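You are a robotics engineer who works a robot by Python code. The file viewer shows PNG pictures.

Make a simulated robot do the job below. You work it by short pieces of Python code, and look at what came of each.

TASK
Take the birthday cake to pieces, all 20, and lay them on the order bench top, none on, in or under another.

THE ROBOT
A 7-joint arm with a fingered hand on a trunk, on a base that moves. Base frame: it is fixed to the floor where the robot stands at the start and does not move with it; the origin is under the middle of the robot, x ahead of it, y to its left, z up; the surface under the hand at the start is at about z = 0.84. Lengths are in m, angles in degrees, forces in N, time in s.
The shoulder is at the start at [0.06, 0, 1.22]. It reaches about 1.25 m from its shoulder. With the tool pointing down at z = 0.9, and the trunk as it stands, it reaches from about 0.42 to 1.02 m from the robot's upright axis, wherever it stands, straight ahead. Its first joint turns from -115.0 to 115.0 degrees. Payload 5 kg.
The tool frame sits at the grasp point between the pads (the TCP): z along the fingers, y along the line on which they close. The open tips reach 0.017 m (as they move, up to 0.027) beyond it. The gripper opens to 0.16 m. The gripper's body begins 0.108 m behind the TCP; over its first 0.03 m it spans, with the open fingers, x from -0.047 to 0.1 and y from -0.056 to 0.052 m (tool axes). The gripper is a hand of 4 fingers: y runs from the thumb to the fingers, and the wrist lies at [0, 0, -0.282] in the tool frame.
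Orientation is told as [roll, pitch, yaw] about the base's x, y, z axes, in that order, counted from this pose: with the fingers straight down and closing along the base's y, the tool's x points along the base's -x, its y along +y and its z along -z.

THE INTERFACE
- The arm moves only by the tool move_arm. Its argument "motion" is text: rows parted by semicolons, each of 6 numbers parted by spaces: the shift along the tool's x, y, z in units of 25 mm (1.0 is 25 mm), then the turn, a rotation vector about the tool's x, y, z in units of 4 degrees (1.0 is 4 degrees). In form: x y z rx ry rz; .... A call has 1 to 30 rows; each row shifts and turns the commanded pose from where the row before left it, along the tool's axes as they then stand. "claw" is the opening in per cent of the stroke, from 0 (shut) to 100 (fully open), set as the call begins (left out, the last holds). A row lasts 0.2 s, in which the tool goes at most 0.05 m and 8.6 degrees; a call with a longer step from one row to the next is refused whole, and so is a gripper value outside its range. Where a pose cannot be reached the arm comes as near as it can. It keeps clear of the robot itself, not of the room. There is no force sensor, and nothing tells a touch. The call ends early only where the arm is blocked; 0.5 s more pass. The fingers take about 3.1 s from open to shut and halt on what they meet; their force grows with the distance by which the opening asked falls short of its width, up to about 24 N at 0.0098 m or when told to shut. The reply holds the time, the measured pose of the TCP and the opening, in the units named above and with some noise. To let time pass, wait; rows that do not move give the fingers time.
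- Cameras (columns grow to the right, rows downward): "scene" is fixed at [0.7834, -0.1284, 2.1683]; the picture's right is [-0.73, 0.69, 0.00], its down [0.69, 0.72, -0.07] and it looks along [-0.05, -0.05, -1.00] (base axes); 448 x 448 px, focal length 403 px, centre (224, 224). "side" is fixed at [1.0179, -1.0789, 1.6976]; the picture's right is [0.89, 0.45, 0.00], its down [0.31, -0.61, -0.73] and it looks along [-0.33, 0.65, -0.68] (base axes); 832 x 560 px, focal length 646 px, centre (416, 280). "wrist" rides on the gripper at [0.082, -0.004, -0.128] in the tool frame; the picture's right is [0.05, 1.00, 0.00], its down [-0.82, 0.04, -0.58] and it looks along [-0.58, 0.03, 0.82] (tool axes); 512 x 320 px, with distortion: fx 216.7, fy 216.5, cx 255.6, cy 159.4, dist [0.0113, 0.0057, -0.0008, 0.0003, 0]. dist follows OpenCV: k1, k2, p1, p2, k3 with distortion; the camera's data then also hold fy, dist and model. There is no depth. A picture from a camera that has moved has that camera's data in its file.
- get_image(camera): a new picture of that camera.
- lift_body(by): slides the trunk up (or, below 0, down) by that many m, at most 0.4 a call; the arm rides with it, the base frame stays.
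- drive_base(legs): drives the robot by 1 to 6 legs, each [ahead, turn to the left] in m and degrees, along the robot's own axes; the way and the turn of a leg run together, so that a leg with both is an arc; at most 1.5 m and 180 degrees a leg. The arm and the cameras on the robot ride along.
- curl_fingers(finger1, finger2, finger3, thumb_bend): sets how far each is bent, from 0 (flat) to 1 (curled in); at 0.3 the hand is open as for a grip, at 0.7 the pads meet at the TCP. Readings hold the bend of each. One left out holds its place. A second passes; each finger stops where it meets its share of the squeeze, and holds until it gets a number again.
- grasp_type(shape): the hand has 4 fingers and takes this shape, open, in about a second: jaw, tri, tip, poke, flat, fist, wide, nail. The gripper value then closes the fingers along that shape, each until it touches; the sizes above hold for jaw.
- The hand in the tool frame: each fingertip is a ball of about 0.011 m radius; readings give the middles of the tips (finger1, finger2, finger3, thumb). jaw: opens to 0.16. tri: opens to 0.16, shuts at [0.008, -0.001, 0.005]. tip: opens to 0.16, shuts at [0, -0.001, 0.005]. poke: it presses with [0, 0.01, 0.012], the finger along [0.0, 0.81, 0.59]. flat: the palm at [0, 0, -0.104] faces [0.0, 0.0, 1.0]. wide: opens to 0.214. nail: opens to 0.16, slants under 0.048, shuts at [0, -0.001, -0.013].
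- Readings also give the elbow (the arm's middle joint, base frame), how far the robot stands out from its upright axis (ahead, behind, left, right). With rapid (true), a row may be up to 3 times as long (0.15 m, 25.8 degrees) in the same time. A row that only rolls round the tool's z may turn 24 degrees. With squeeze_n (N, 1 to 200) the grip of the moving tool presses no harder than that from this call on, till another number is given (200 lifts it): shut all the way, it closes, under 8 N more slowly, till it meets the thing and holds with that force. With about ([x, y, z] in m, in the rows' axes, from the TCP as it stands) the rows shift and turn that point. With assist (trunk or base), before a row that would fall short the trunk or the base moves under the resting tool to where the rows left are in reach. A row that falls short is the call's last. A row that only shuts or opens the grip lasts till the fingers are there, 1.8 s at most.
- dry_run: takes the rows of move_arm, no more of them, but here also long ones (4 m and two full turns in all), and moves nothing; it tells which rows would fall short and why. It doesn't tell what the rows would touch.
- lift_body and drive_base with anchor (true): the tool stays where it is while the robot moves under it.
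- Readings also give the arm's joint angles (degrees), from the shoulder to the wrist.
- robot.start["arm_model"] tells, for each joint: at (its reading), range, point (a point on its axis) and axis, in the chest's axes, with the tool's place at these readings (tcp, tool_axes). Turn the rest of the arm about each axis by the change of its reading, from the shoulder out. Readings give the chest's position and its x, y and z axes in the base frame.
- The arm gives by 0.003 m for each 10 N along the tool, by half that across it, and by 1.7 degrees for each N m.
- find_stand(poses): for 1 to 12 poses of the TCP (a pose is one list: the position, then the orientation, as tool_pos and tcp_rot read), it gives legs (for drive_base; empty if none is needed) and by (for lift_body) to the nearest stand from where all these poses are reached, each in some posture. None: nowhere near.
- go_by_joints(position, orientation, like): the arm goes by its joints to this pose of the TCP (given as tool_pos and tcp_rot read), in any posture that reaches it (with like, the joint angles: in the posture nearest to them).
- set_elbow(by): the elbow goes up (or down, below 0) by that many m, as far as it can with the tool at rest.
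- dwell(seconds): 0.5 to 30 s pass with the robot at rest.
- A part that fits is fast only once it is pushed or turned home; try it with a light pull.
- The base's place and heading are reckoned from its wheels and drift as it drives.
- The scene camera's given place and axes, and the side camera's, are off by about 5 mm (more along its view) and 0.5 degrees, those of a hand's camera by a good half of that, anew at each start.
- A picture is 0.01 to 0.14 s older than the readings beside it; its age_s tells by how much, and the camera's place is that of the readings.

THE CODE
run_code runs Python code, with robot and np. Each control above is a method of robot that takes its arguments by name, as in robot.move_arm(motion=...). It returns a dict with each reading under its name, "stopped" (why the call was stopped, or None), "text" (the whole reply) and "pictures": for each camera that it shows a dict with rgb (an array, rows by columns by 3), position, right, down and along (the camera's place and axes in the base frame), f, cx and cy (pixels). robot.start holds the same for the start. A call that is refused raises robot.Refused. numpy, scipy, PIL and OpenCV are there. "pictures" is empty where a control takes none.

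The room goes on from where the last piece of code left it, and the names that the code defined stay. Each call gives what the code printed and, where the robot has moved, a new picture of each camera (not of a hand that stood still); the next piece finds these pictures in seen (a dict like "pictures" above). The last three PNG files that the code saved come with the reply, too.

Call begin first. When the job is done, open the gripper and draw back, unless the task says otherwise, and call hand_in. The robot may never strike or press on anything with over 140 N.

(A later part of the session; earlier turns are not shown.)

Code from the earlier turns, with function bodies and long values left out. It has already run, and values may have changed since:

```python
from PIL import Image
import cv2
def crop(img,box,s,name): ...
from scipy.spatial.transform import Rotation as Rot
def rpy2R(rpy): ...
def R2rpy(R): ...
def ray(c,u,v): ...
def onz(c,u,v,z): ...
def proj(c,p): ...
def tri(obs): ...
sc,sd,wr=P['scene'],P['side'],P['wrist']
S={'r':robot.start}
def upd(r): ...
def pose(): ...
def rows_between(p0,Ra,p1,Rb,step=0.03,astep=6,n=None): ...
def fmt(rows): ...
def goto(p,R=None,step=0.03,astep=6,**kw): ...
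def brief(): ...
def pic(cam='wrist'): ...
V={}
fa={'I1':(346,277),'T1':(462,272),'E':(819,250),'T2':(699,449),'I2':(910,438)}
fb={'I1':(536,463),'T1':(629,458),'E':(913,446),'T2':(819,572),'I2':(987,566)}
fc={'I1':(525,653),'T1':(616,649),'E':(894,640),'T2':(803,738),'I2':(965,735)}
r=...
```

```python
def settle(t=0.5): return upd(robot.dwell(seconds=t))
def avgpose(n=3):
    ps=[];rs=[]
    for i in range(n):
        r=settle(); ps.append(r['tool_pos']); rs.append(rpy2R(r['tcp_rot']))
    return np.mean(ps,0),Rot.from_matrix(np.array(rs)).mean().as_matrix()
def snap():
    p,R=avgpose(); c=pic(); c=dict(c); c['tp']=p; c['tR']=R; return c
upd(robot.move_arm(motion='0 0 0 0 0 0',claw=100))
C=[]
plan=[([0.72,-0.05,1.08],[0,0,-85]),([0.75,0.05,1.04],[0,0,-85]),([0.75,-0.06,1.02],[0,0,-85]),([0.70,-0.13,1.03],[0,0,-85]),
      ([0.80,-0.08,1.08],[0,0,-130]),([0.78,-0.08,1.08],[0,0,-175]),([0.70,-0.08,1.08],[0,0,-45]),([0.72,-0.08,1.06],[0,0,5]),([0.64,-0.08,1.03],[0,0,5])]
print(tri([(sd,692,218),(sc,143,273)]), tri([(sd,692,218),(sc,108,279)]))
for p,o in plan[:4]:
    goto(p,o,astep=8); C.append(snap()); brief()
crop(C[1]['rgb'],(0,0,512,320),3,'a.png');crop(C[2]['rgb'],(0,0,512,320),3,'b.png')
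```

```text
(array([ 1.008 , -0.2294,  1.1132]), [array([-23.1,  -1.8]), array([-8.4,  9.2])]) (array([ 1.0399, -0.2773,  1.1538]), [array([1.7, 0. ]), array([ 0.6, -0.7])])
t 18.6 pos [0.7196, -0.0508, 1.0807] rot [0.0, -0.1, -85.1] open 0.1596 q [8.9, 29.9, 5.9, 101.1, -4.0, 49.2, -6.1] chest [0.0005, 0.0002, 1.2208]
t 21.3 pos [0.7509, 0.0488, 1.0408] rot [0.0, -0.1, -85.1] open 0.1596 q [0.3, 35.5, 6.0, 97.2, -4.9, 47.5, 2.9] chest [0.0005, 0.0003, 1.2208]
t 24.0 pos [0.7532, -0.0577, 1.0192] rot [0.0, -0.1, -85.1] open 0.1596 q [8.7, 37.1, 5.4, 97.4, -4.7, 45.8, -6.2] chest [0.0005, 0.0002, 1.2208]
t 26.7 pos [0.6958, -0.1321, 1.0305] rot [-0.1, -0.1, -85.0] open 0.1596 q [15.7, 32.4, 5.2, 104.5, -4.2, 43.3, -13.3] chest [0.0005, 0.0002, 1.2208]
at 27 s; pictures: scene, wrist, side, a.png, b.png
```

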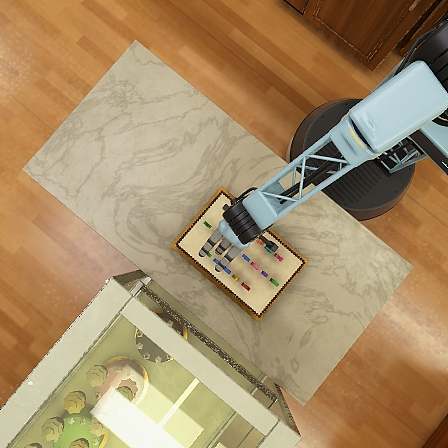

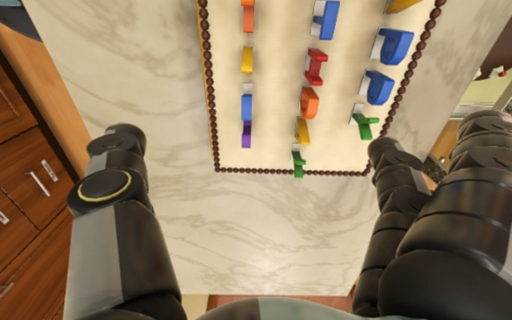

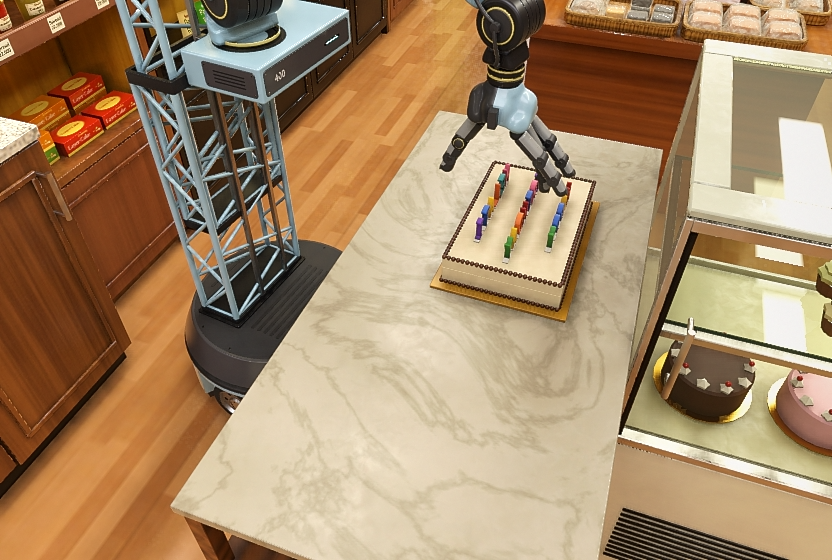

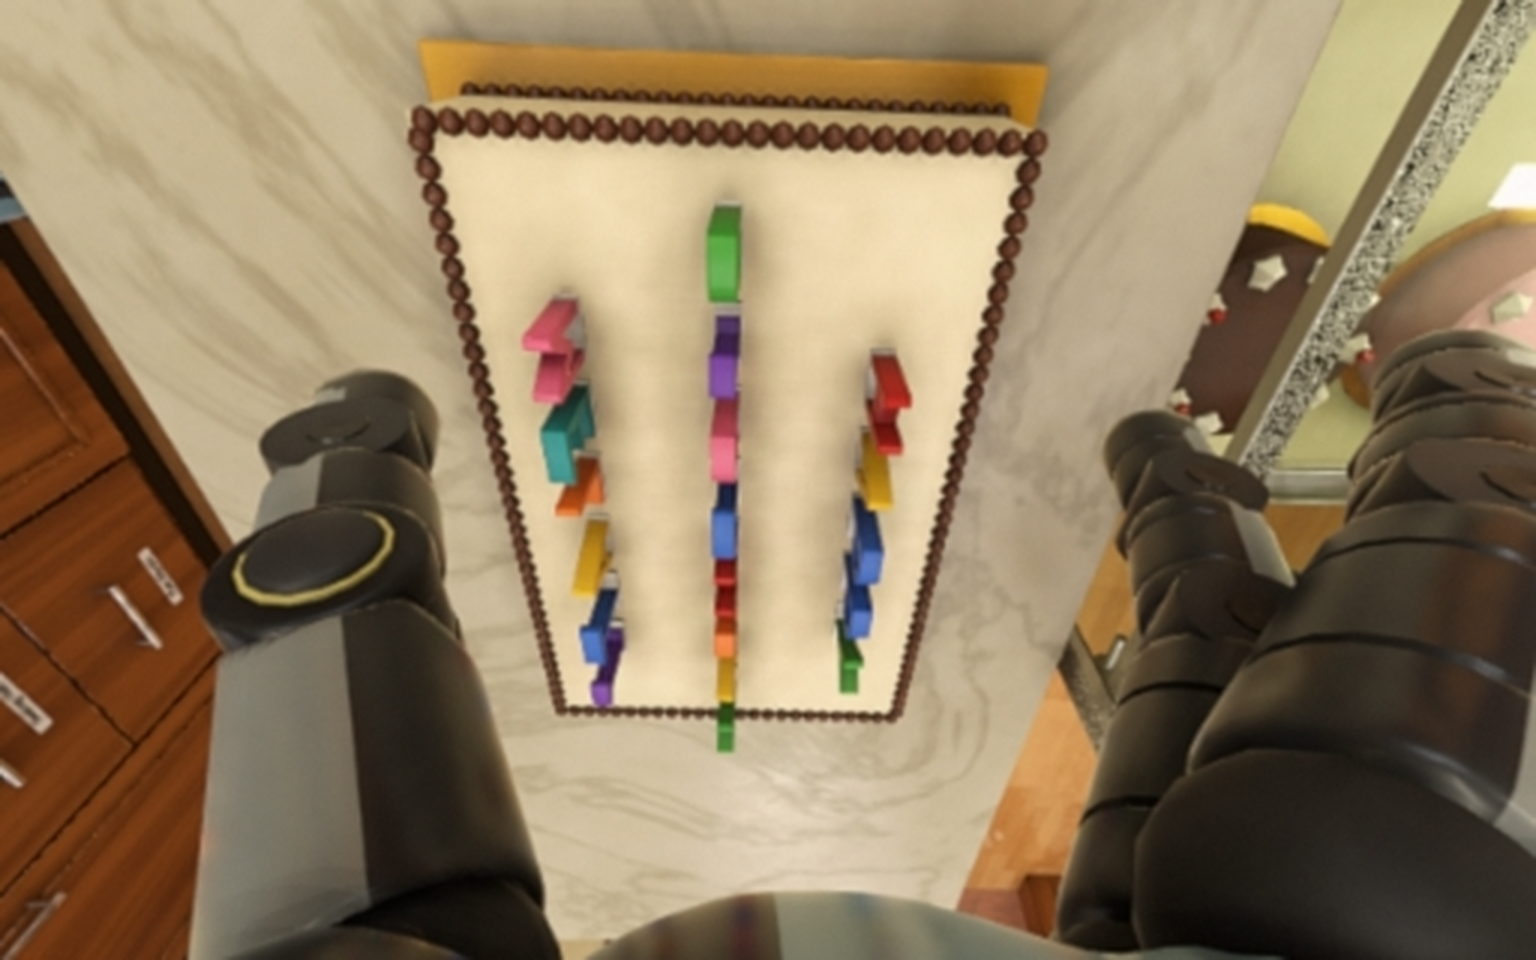

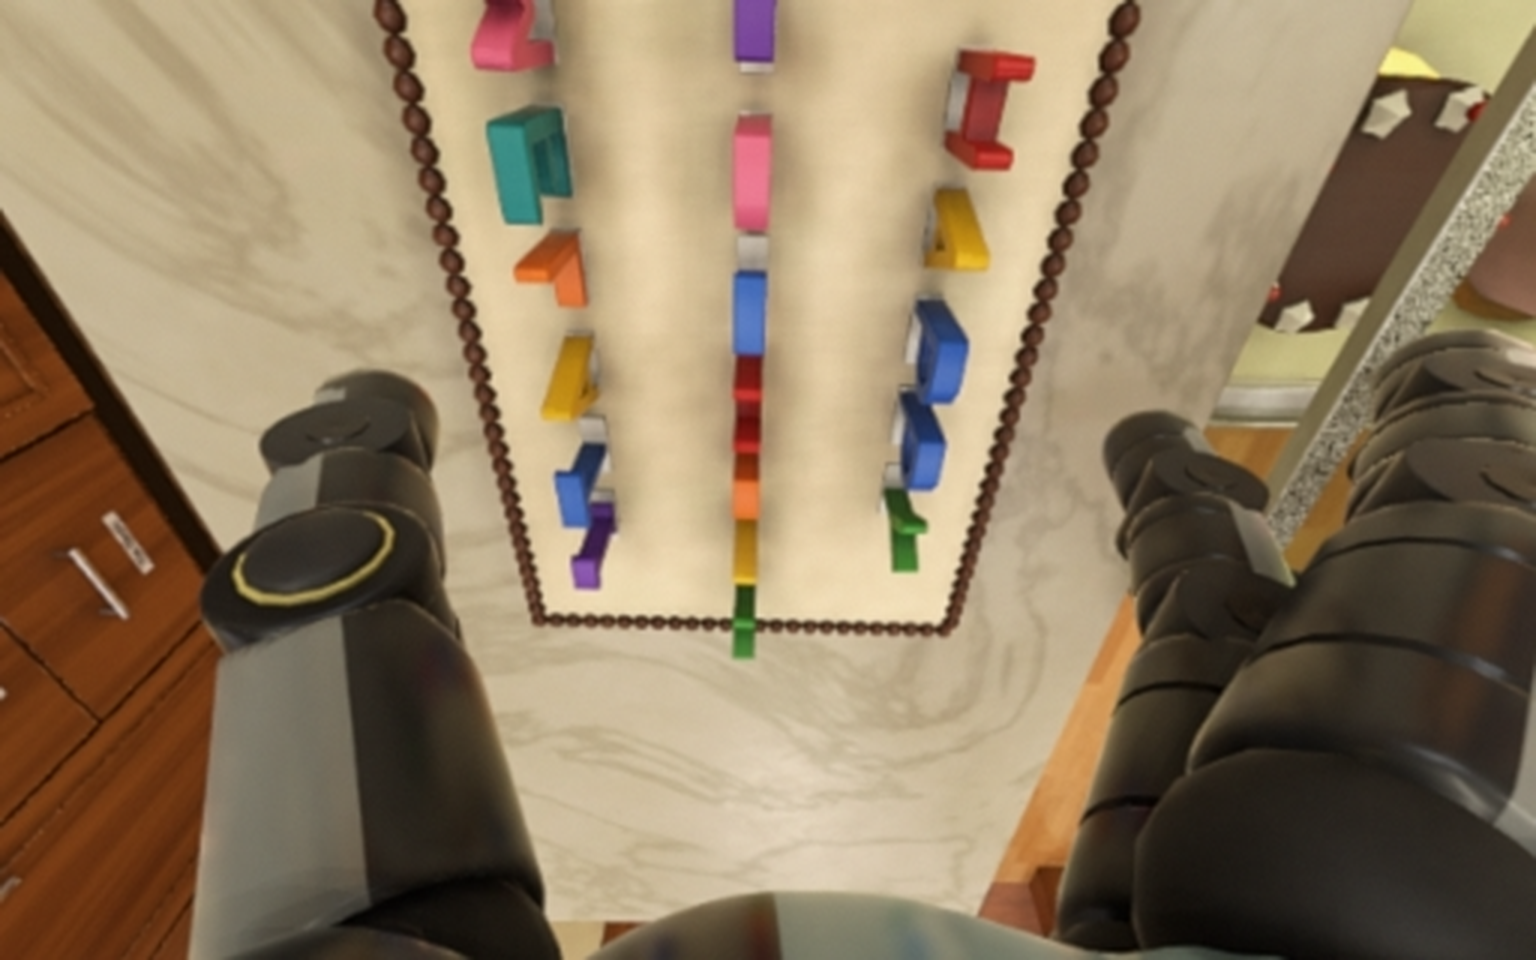

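```python
goto([0.72,-0.1,1.08])
for p,o in plan[4:]:
    goto(p,o,astep=8); C.append(snap()); brief()
def sheet(imgs,cols,name,s=1):
    h,w=imgs[0].shape[:2]; rows=(len(imgs)+cols-1)//cols
    A=np.zeros((rows*h,cols*w,3),np.uint8)
    for i,im in enumerate(imgs): A[i//cols*h:(i//cols+1)*h,i%cols*w:(i%cols+1)*w]=im
    Image.fromarray(A).resize((int(A.shape[1]*s),int(A.shape[0]*s)),Image.LANCZOS).save(name)
sheet([c['rgb'] for c in C],3,'a.png')
for c in C:
    print(c['tR'].T@(c['position']-c['tp']), (c['tR'].T@np.c_[c['right'],c['down'],c['along']]).T.ravel())
```

```text
t 30.8 pos [0.7992, -0.08, 1.082] rot [-0.4, 0.2, -129.5] open 0.1596 q [4.0, 37.8, -3.4, 86.8, 3.0, 55.6, 31.2] chest [0.0005, 0.0002, 1.2208]
t 33.8 pos [0.7809, -0.0797, 1.0795] rot [0.2, 0.2, -175.3] open 0.1596 q [-3.8, 36.6, -14.6, 90.5, 10.6, 54.1, 70.9] chest [0.0005, 0.0003, 1.2208]
t 39.1 pos [0.6987, -0.0808, 1.0802] rot [0.2, 0.4, -45.1] open 0.1596 q [19.5, 29.1, 15.7, 103.8, -9.6, 48.5, -44.3] chest [0.0005, 0.0002, 1.2208]
t 42.4 pos [0.7212, -0.0801, 1.0591] rot [-0.2, 0.1, 5.1] open 0.1596 q [26.4, 34.1, 26.3, 101.3, -19.4, 49.1, -86.2] chest [0.0005, 0.0002, 1.2208]
t 44.9 pos [0.6407, -0.0795, 1.03] rot [-0.2, 0.0, 5.2] open 0.1596 q [29.9, 29.4, 27.3, 114.6, -20.6, 40.6, -84.9] chest [0.0005, 0.0002, 1.2208]
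[ 0.0804 -0.0035 -0.1277] [ 0.0532  0.9986  0.0012 -0.8157  0.0442 -0.5768 -0.576   0.0297  0.8169]
[ 0.0809 -0.0052 -0.1276] [ 0.0548  0.9984  0.0011 -0.8154  0.0454 -0.5772 -0.5763  0.0308  0.8167]
[ 0.0805 -0.005  -0.1273] [ 0.0546  0.9985  0.     -0.8146  0.0447 -0.5782 -0.5773  0.0315  0.8159]
[ 0.0803 -0.0032 -0.1278] [ 0.0516  0.9987 -0.0013 -0.8156  0.0413 -0.5772 -0.5763  0.0309  0.8166]
[ 0.0809 -0.003  -0.1254] [ 0.0491  0.9988 -0.0019 -0.8152  0.039  -0.5777 -0.577   0.0298  0.8161]
[ 0.0819 -0.0038 -0.1267] [ 0.0544  0.9985  0.0015 -0.8151  0.0452 -0.5777 -0.5769  0.0301  0.8163]
[ 0.08   -0.0024 -0.1265] [ 0.0527  0.9986 -0.0011 -0.8144  0.0424 -0.5786 -0.5777  0.0314  0.8157]
[ 0.0806 -0.0036 -0.1273] [ 0.051   0.9987 -0.0008 -0.8142  0.0411 -0.5792 -0.5783  0.0302  0.8152]
[ 0.0821 -0.0045 -0.1284] [ 0.0516  0.9987  0.0003 -0.8143  0.0422 -0.5791 -0.5783  0.0296  0.8153]
at 45 s; pictures: scene, wrist, side, a.png
```

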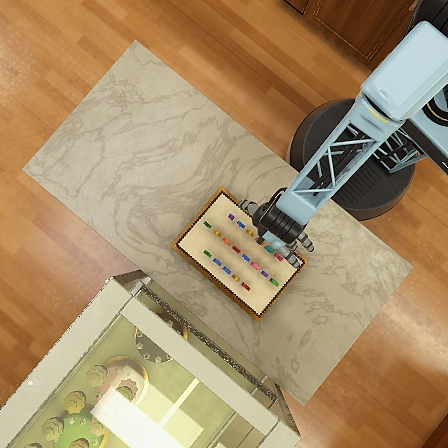

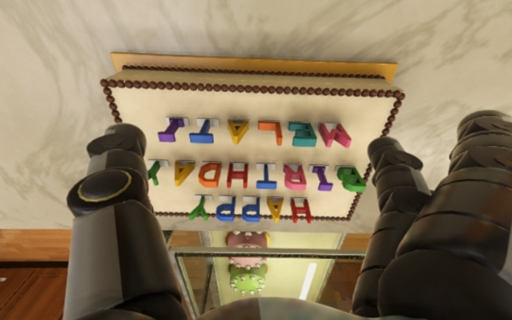

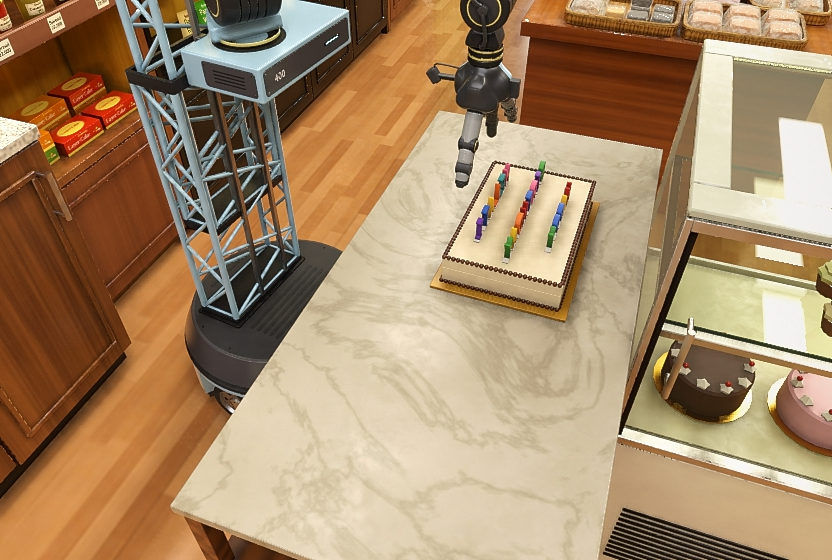

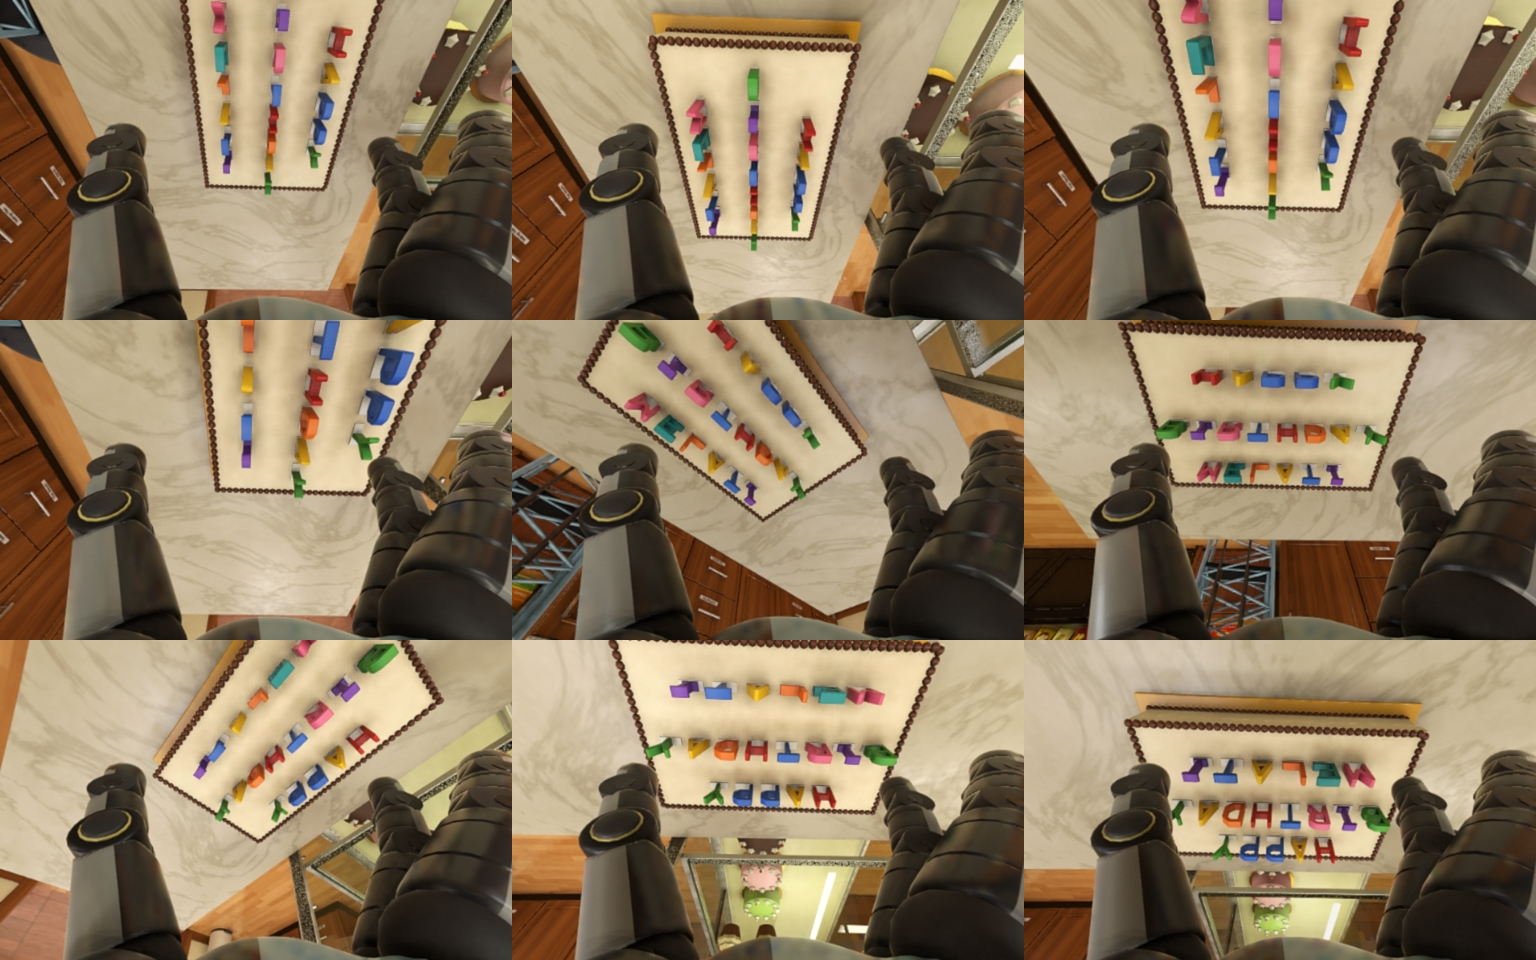

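```python
from scipy.optimize import least_squares
from scipy.ndimage import map_coordinates, gaussian_filter
mp=np.mean([c['tR'].T@(c['position']-c['tp']) for c in C],0)
mR=Rot.from_matrix(np.array([c['tR'].T@np.c_[c['right'],c['down'],c['along']] for c in C])).mean().as_matrix()
print(mp)
def camfix(c,m,dv=None):
    d=dict(c); tR=c['tR']; tp=c['tp']
    if dv is not None: tp=tp+dv[:3]; tR=Rot.from_rotvec(dv[3:]).as_matrix()@tR
    Rc=tR@Rot.from_rotvec(m[3:6]).as_matrix()@mR
    d['position']=tp+tR@(mp+m[:3]); d['right'],d['down'],d['along']=Rc.T
    return d
def corners(k):
    cx,cy,z,a,hx,hy=k; e1=np.array([np.cos(a),np.sin(a),0]);e2=np.array([-np.sin(a),np.cos(a),0]);c=np.array([cx,cy,z])
    return np.array([c+sx*hx*e1+sy*hy*e2 for sx,sy in [(-1,-1),(1,-1),(1,1),(-1,1)]])
k0=np.array([0.744,-0.077,0.909,np.radians(6),0.108,0.164]); m0=np.zeros(6)
def overlay(cs,ptsets,name,cols=3,s=2):
    ims=[]
    for c in cs:
        im=cv2.resize(c['rgb'],None,fx=s,fy=s,interpolation=cv2.INTER_CUBIC)
        for pts in ptsets:
            q=(proj(c,pts)+0.5)*s-0.5
            cv2.polylines(im,[np.round(q*16).astype(np.int32)],False,(0,255,255),1,cv2.LINE_AA,4)
        ims.append(im)
    sheet(ims,cols,name)
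def rectpts(k,n=20):
    K=corners(k); return np.vstack([np.linspace(K[i],K[(i+1)%4],n) for i in range(4)])
def measure(k,m,dvs,w=6):
    K=corners(k); obs=[]
    for ci,c0 in enumerate(C):
        c=camfix(c0,m,dvs[ci]); im=c['rgb'].astype(float)
        for si in range(4):
            A,B=K[si],K[(si+1)%4]
            for t in np.linspace(0.08,0.92,14):
                p=A+(B-A)*t; q=proj(c,p); q2=proj(c,p+(B-A)*0.01); tg=(q2-q)/np.linalg.norm(q2-q); nr=np.array([-tg[1],tg[0]])
                ww=w+0.004*217/np.linalg.norm(p-c['position'])
                ss=np.arange(-ww,ww+.01,0.25); tt=np.arange(-4,4.1,1)
                G=q+ss[:,None,None]*nr+tt[None,:,None]*tg
                if G[...,0].min()<1 or G[...,0].max()>510 or G[...,1].min()<1 or G[...,1].max()>318: continue
                pr=np.stack([map_coordinates(im[...,j],[G[...,1],G[...,0]],order=1).mean(1) for j in range(3)],-1)
                g=pr[:,1]; i0=g.argmin()
                if min(g[0],g[-1])<135 or g[i0]>85 or pr[i0,0]<g[i0]*1.3: continue
                th=120; idx=np.where(g<th)[0]
                if idx[-1]-idx[0]+1!=len(idx): continue
                wd=(idx[-1]-idx[0])*0.25*np.linalg.norm(p-c['position'])/217
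                if wd>0.012: continue
                obs.append((ci,si,*(q+nr*ss[idx].mean()),*nr,t))
    return np.array(obs)
def fit(obs,k,m,dvs):
    def f(x):
        k,m,dv=x[:6],x[6:12],x[12:].reshape(-1,6);K=corners(k);res=[]
        for ci in range(len(C)):
            o=obs[obs[:,0]==ci]; c=camfix(C[ci],m,dv[ci]); si=o[:,1].astype(int)
            p=K[si]+(K[(si+1)%4]-K[si])*o[:,6:7]
            res.append(((proj(c,p)-o[:,2:4])*o[:,4:6]).sum(1)/0.4)
        res+= [m[:3]/0.003,m[3:]/0.006,(dv[:,:3]/0.0004).ravel(),(dv[:,3:]/0.0012).ravel()]
        return np.concatenate(res)
    s=least_squares(f,np.r_[k,m,dvs.ravel()],loss='soft_l1',x_scale=0.001)
    cov=np.linalg.inv(s.jac.T@s.jac)
    return s.x[:6],s.x[6:12],s.x[12:].reshape(-1,6),np.std(s.fun[:len(obs)])*0.4,np.sqrt(np.diag(cov))[:12]
k,m,dvs=k0,m0,np.zeros((len(C),6))
for it in range(4):
    obs=measure(k,m,dvs,w=6 if it<2 else 2.5); k,m,dvs,sd_,sig=fit(obs,k,m,dvs); print(len(obs),k,np.degrees(k[3]),m,sd_)
print(sig)
CF=[camfix(c,m,d) for c,d in zip(C,dvs)]
overlay([CF[i] for i in (1,4,5,8)],[rectpts(k)],'a.png',2)
```

```text
[ 0.0808 -0.0038 -0.1272]
226 [ 0.745  -0.0737  0.9076  0.094   0.1095  0.1692] 5.38762767822708 [-0.0006 -0.0009  0.0001  0.0022  0.0033  0.0111] 0.12538469982035352
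251 [ 0.7452 -0.0737  0.9071  0.0947  0.1097  0.1695] 5.424036643821354 [-0.0005 -0.0009  0.      0.0021  0.0037  0.0102] 0.12768058377865493
276 [ 0.7452 -0.0738  0.9077  0.0946  0.1095  0.1691] 5.420452944138173 [-0.0004 -0.0011  0.      0.0017  0.0029  0.0102] 0.1141754092223934
276 [ 0.7452 -0.0738  0.9076  0.0945  0.1095  0.1692] 5.415715921752377 [-0.0004 -0.001   0.      0.0018  0.0029  0.0104] 0.11709966425217813
[0.0003 0.0003 0.0032 0.0036 0.0005 0.0007 0.0007 0.0008 0.003  0.0016 0.0013 0.0036]
at 45 s; pictures: none, as the robot has not moved
```

```python
ang=k[3]; e1=np.array([np.cos(ang),np.sin(ang),0]); e2=np.array([-np.sin(ang),np.cos(ang),0]); ez=np.array([0,0,1.]); O=np.array([k[0],k[1],0])
def W(u,v,z): return O+u*e1+v*e2+z*ez
def Cc(p): q=np.array(p)-O; return np.array([q@e1,q@e2,q[2]])
def rect(c,org,ax,ay,w,h,res):
    X,Y=np.meshgrid(np.arange(w)*res,np.arange(h)*res)
    Pp=org+X.reshape(-1,1)*ax+Y.reshape(-1,1)*ay
    q=proj(c,Pp).reshape(h,w,2).astype(np.float32)
    return cv2.remap(c['rgb'],q[...,0],q[...,1],cv2.INTER_CUBIC)
ims=[]
for i in (2,7,5,0):
    im=rect(CF[i],W(0.09,0.16,0.949),-e2,-e1,800,450,0.0004)
    for u in (-0.065,0,0.065):
        y=int((0.09-u)/0.0004); im[y,::3]=(0,0,0)
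    for j in np.arange(-4,4.1,0.5):
        x=int(round((0.16-j*0.038)/0.0004)); im[::3,x]=(0,0,0)
    ims.append(im)
sheet(ims,2,'a.png')
```

```text
at 45 s; pictures: a.png
```

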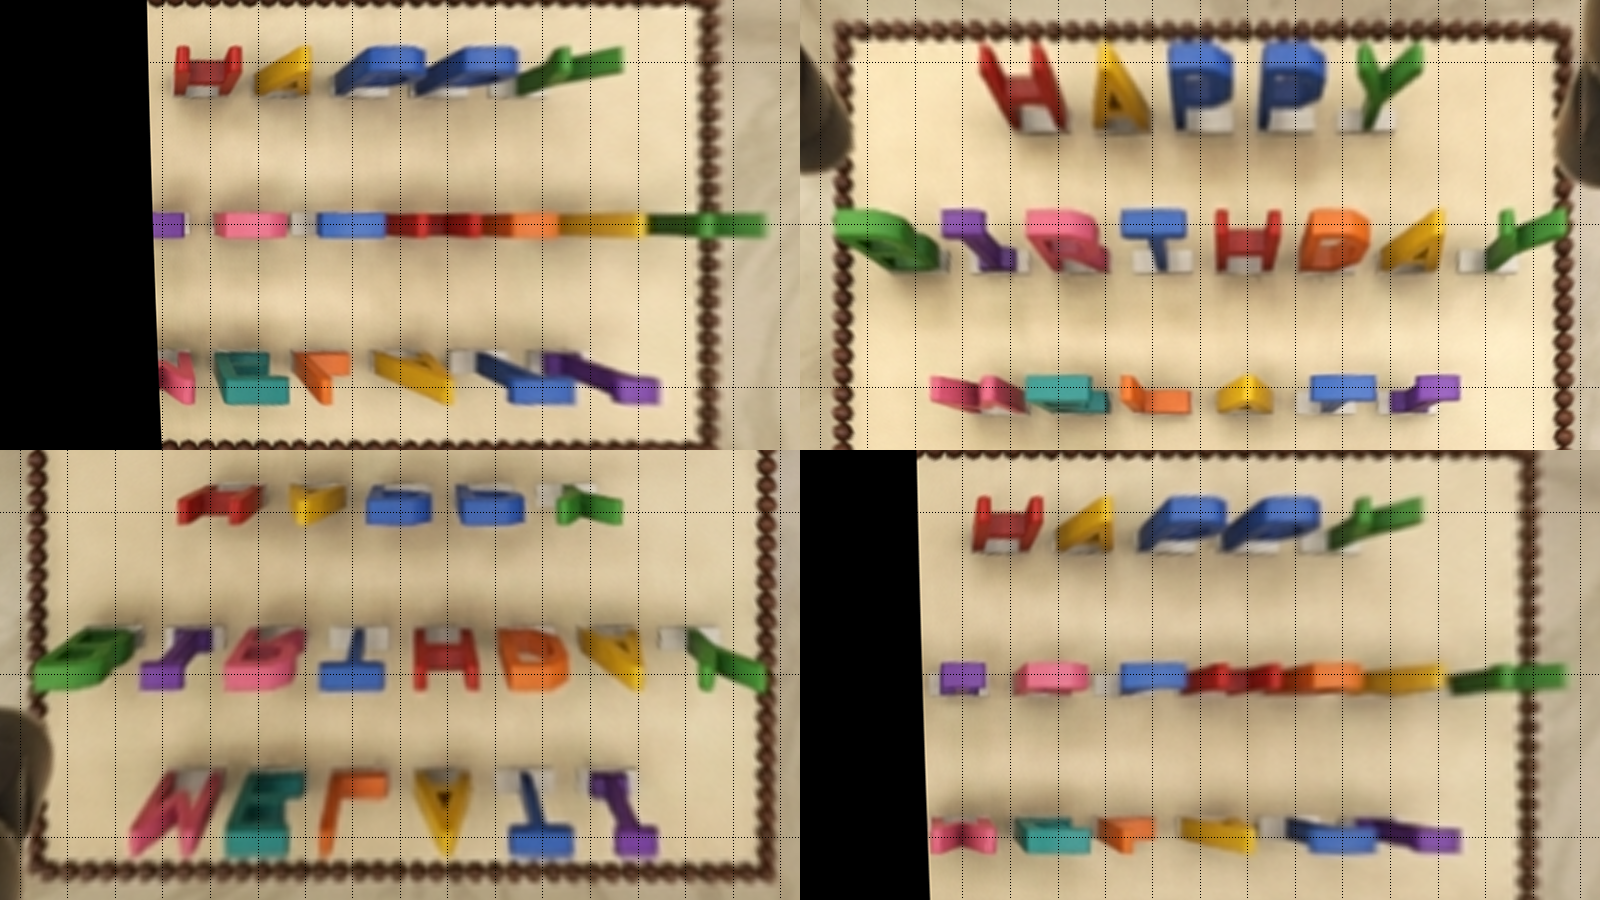

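```python
goto([0.62,-0.087,0.995],[0,0,5.4]); cF=camfix(snap(),m); brief()
ims=[]
for u in (0.066,0,-0.066):
    im=rect(cF,W(u-0.0055,0.16,0.965),-e2,-ez,1600,350,0.0002)
    for z in (0.91,0.92,0.93,0.94,0.95):
        y=int(round((0.965-z)/0.0002)); im[y,::3]=(0,0,0)
    for j in np.arange(-4,4.1,0.5):
        x=int(round((0.16-j*0.038)/0.0002)); im[::3,x]=(0,0,0)
    ims.append(im)
sheet(ims,1,'a.png')
```

```text
t 47.1 pos [0.6213, -0.0865, 0.9946] rot [0.2, -0.4, 5.2] open 0.1596 q [30.0, 31.0, 25.7, 118.1, -22.4, 35.2, -84.1] chest [0.0005, 0.0002, 1.2208]
at 47 s; pictures: scene, wrist, side, a.png
```

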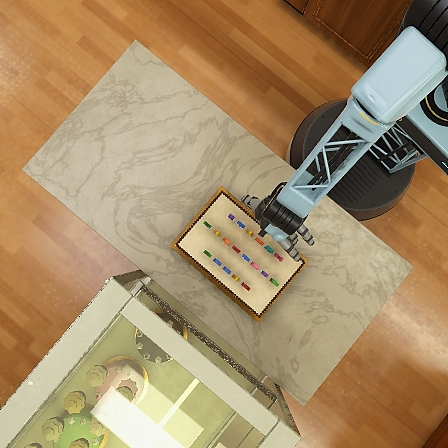

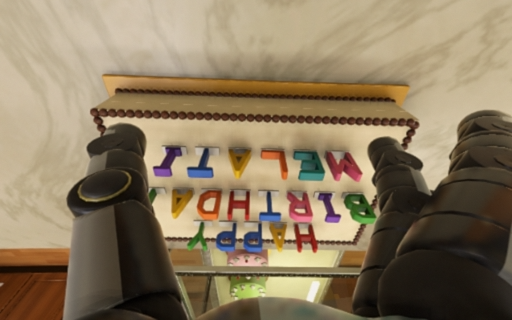

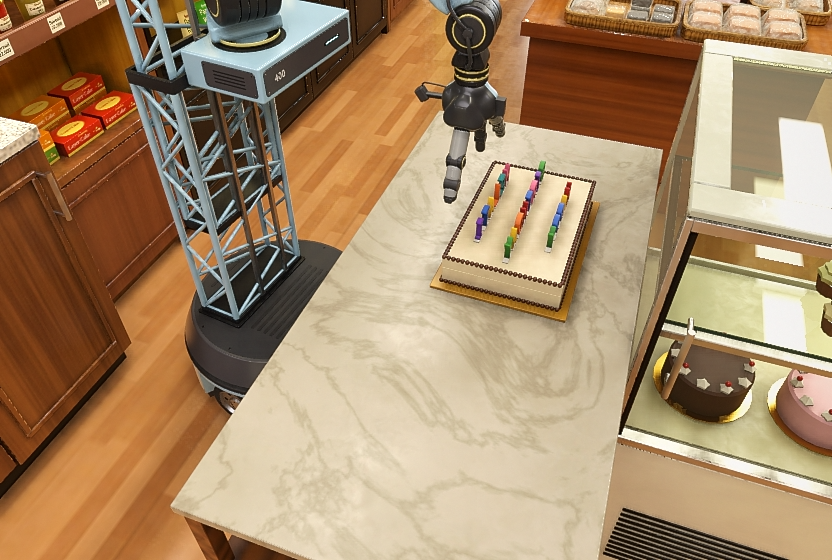

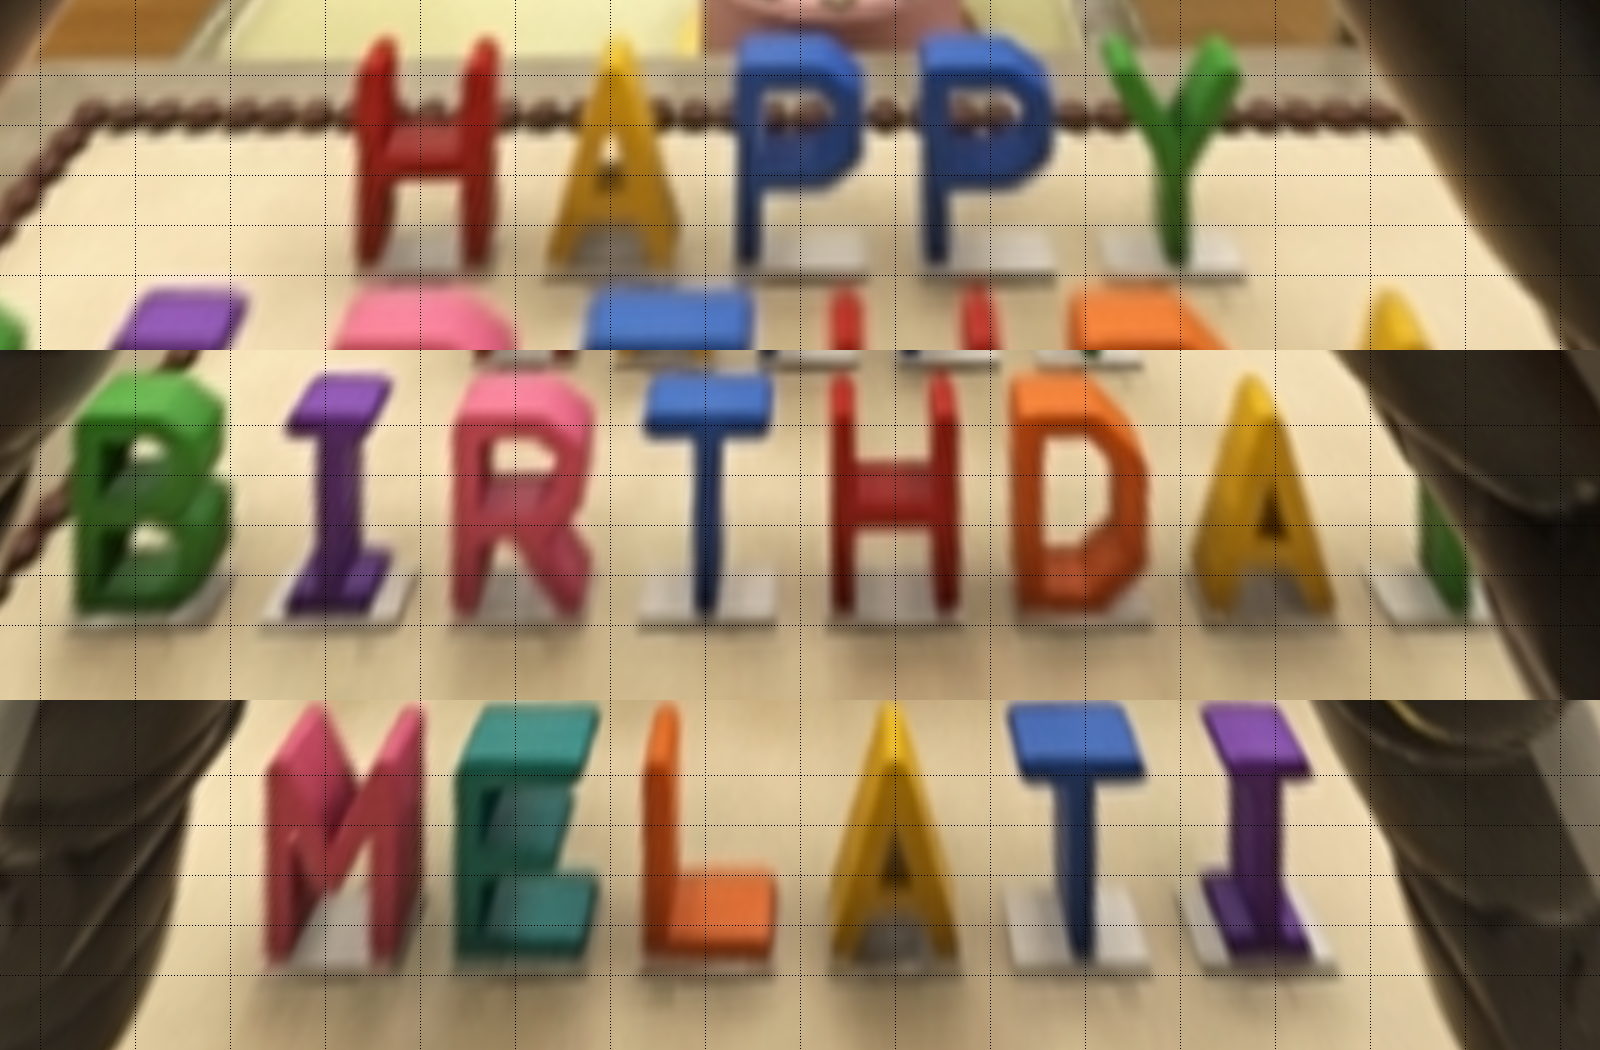

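```python
YAW=np.degrees(ang)-90
RG=rpy2R([0,0,YAW]); PIN=np.array([0,-0.002,0.005])
def sync(n=3):
    S['cmd']=avgpose(n); return S['cmd']
def path(wps,**kw):
    # wps: list of (p,R,step,astep)
    p0,Ra=S['cmd']; rows=[]
    for w in wps:
        p,R=np.array(w[0],float),w[1]; st=w[2] if len(w)>2 else 0.03; ast=w[3] if len(w)>3 else 6
        rows+=rows_between(p0,Ra,p,R,st,ast); p0,Ra=p,R
    for i in range(0,len(rows),30):
        r=upd(robot.move_arm(motion=fmt(rows[i:i+30]),**kw))
        if r.get('stopped'):
            sync(); raise RuntimeError('stopped: '+str(r['stopped']))
    S['cmd']=(p0,Ra); return r
def err(n=3):
    p,R=avgpose(n); return (p-S['cmd'][0])*1000, np.degrees(Rot.from_matrix(R@S['cmd'][1].T).as_rotvec())
def fine(p,R,n=3):
    sync(n); path([(p,R)])
def grip(cl,**kw):
    return upd(robot.move_arm(motion='0 0 0 0 0 0',claw=cl,**kw))
LET={}
gp={'H':(0,0.937),'A':(0,0.935),'P':(0.0005,0.9385),'Y':(0,0.932),'B':(0.0005,0.9385),'I':(0,0.943),'T':(0,0.943),'R':(0.0005,0.9385),'D':(0.0005,0.937),'M':(0,0.932),'E':(0.002,0.938),'L':(0.0105,0.938)}
for rn,(word,u) in enumerate([('HAPPY',0.066),('BIRTHDAY',0.0),('MELATI',-0.066)]):
    for j,ch in enumerate(word):
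        v=((len(word)-1)/2-j)*0.038
        LET['%s%d%d'%(ch,rn,j)]=dict(ch=ch,u=u,v=v,pin=W(u,v+gp[ch][0],gp[ch][1]))
print(list(LET))
sync()
L=LET['P03']; tg=L['pin']-RG@PIN
path([([0.64,-0.087,1.05],S['cmd'][1]),([0.72,-0.09,1.05],RG,0.03,8),(tg+[0,0,0.08],RG)],claw=18); print(err())
path([(tg+[0,0,0.035],RG,0.015)]); print(err())
fine(tg+[0,0,0.035],RG); print(err()); print(S['r']['fingertips'],S['r']['opening'])
c=camfix(snap(),m)
def mark(c,pts,s=3,box=None,rad=3):
    im=cv2.resize(c['rgb'],None,fx=s,fy=s,interpolation=cv2.INTER_CUBIC)
    for p in pts:
        q=(proj(c,np.array(p))+0.5)*s-0.5; cv2.circle(im,(int(q[0]*16),int(q[1]*16)),rad*16,(0,255,255),1,cv2.LINE_AA,4)
    if box: im=im[box[1]*s:box[3]*s,box[0]*s:box[2]*s]
    return im
tips=[c['tp']+c['tR']@np.array(t) for t in S['r']['fingertips']]
im=mark(c,[L['pin'],W(L['u'],L['v'],0.949)]+tips)
for t in (tips[1],tips[3]):
    q=(proj(c,t)+0.5)*3-0.5; cv2.circle(im,(int(q[0]),int(q[1])),int(3*217*0.011/np.linalg.norm(t-c['position'])),(255,255,0),1,cv2.LINE_AA)
Image.fromarray(im).save('a.png'); crop(pic('side')['rgb'],(460,90,660,290),5,'b.png')
```

```text
['H00', 'A01', 'P02', 'P03', 'Y04', 'B10', 'I11', 'R12', 'T13', 'H14', 'D15', 'A16', 'Y17', 'M20', 'E21', 'L22', 'A23', 'T24', 'I25']
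(array([-3.4622, -1.524 , -1.1667]), array([0.0803, 0.2087, 0.1845]))
(array([-2.9622,  0.076 , -0.8   ]), array([0.0803, 0.2087, 0.1845]))
(array([0.8378, 0.176 , 1.5667]), array([0.0803, 0.2087, 0.1845]))
[[0.0304, 0.1253, -0.0145], [0.0, 0.0239, 0.0062], [-0.03, 0.1255, -0.015], [0.0003, -0.0271, 0.0037]] 0.0298
at 62 s; pictures: scene, wrist, side, a.png, b.png
```

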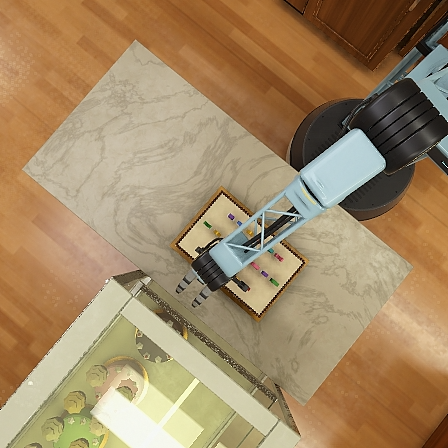

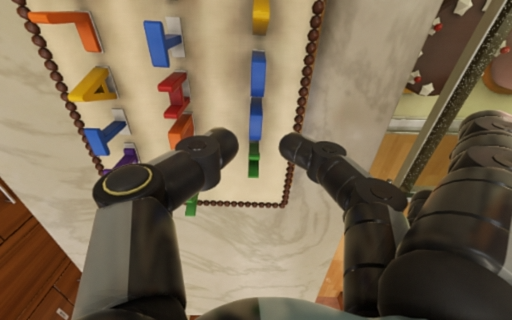

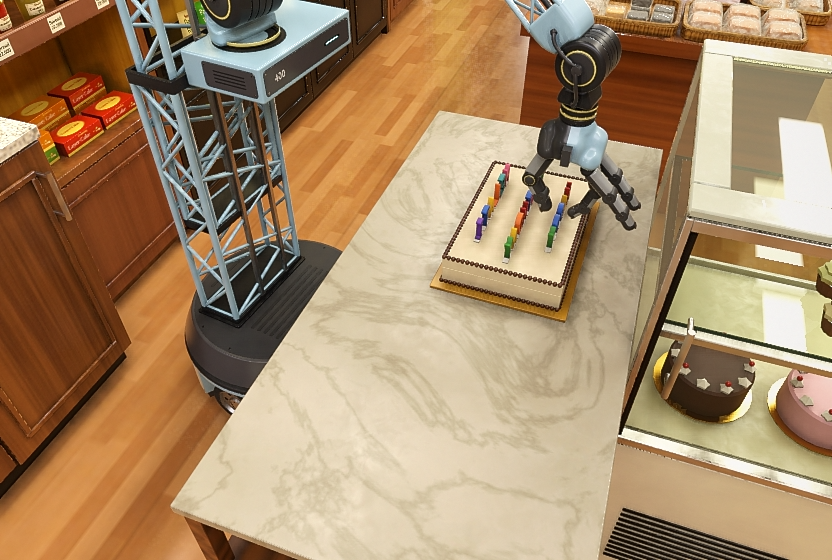

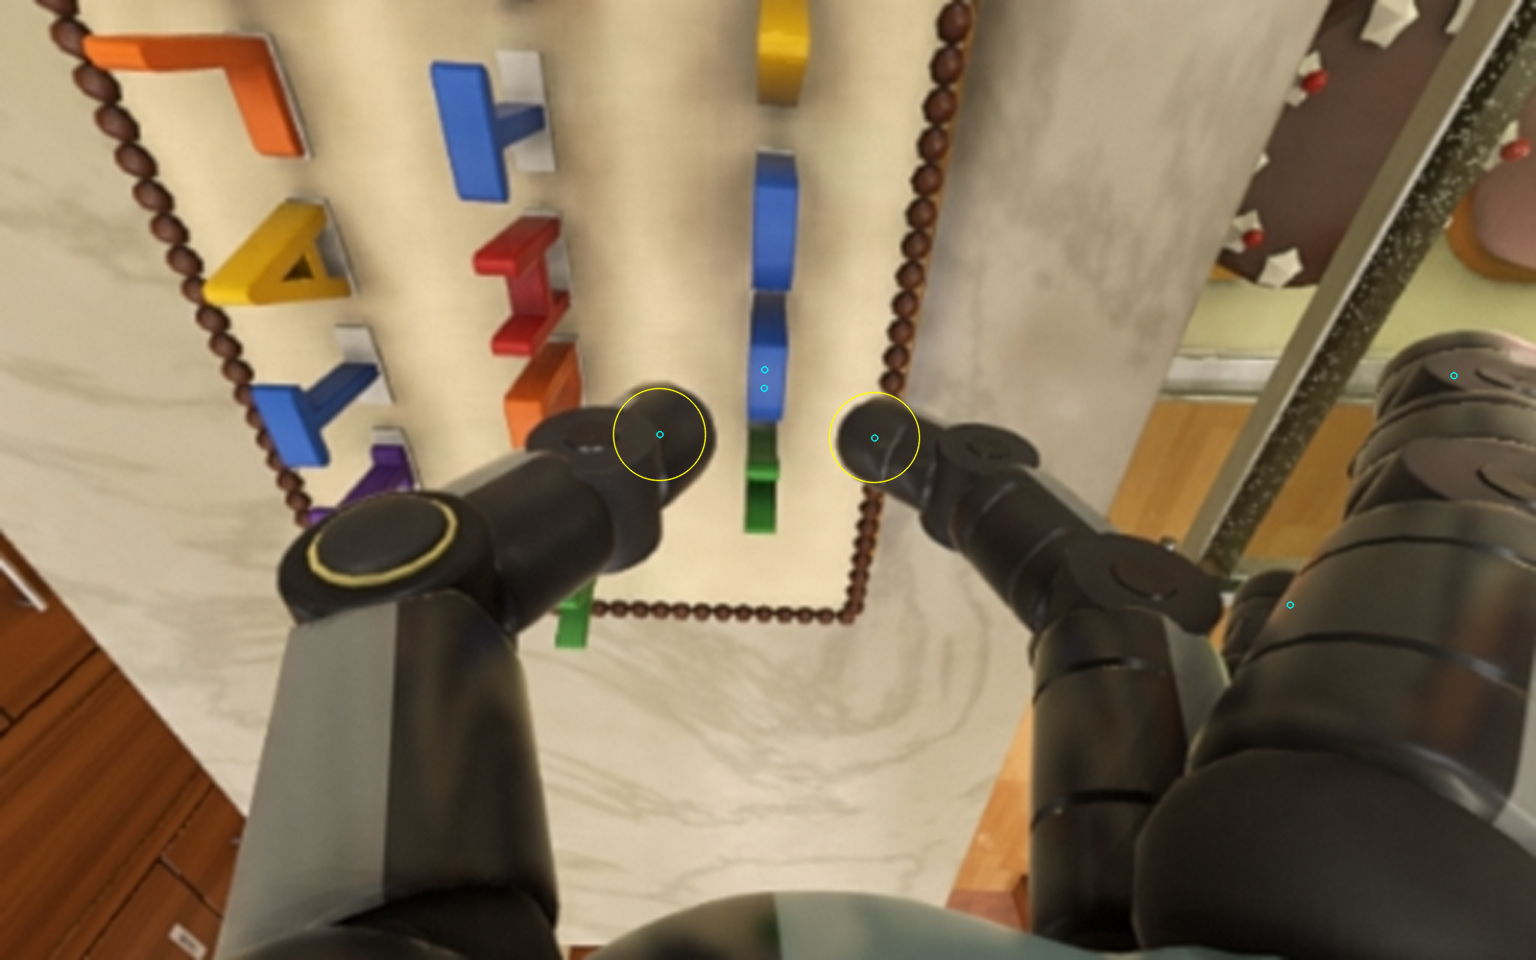

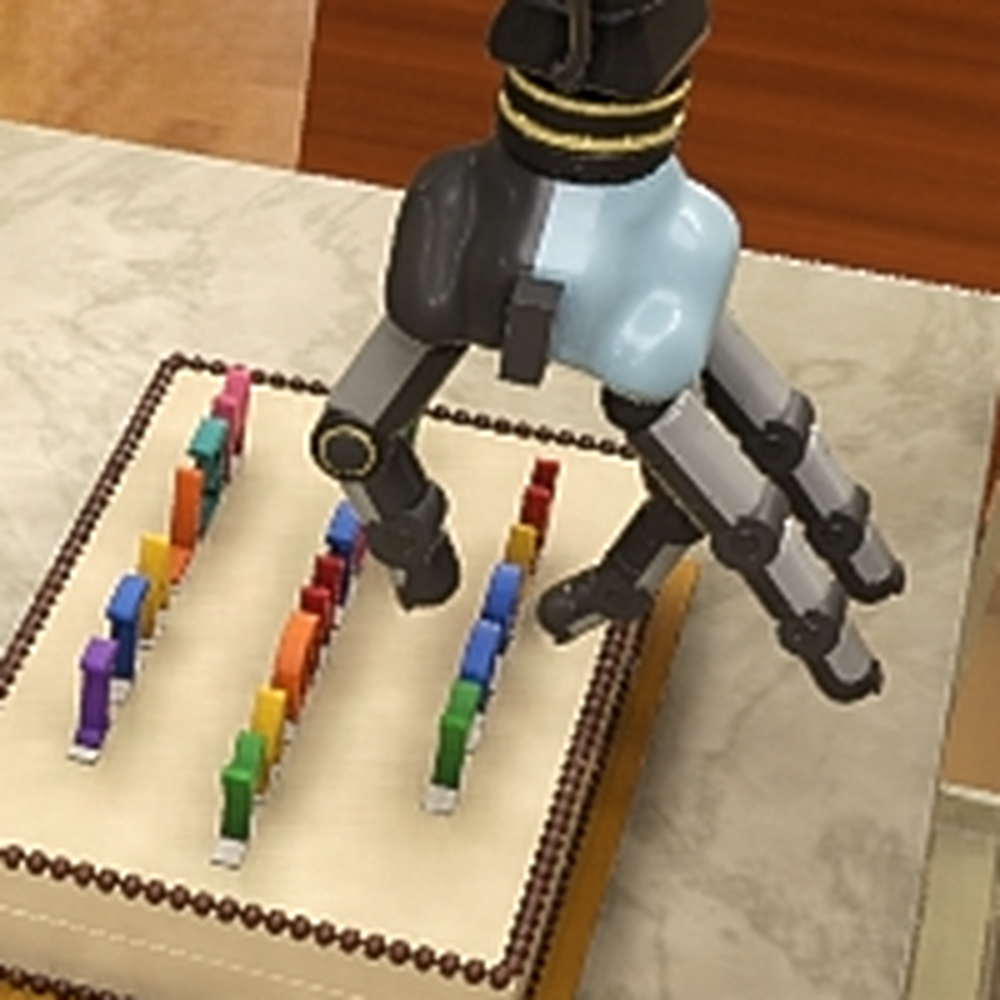

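```python
PIN=np.array([0,0.0,0.005]); tg=L['pin']-RG@PIN
fine(tg+[0,0,0.035],RG,5)
path([(tg,RG,0.008)]); print(err(5))
w0=pic()
r=grip(0,squeeze_n=8); print(r['time'],r['opening'],r['fingertips'])
r=settle(1.0); print(r['time'],r['opening'],r['fingertips']); print(err())
w1=pic()
sheet([w0['rgb'][60:220,160:360],w1['rgb'][60:220,160:360]],2,'a.png',4); crop(pic('side')['rgb'],(500,160,620,280),7,'b.png')
```

```text
(array([ 1.2289, -0.1353, -0.22  ]), array([-0.181 , -0.2173, -0.4154]))
71.2 0.0037 [[0.0305, 0.1119, -0.0056], [0.0006, 0.0101, 0.0059], [-0.0299, 0.1122, -0.0046], [0.0002, -0.0146, 0.0038]]
72.2 0.0036 [[0.0301, 0.0986, 0.0028], [0.0006, 0.0101, 0.0059], [-0.0305, 0.0996, 0.0037], [0.0002, -0.0146, 0.0038]]
(array([ 0.4289, -0.4353,  0.4   ]), array([-0.1717, -0.3171, -0.3152]))
at 74 s; pictures: scene, wrist, side, a.png, b.png
```

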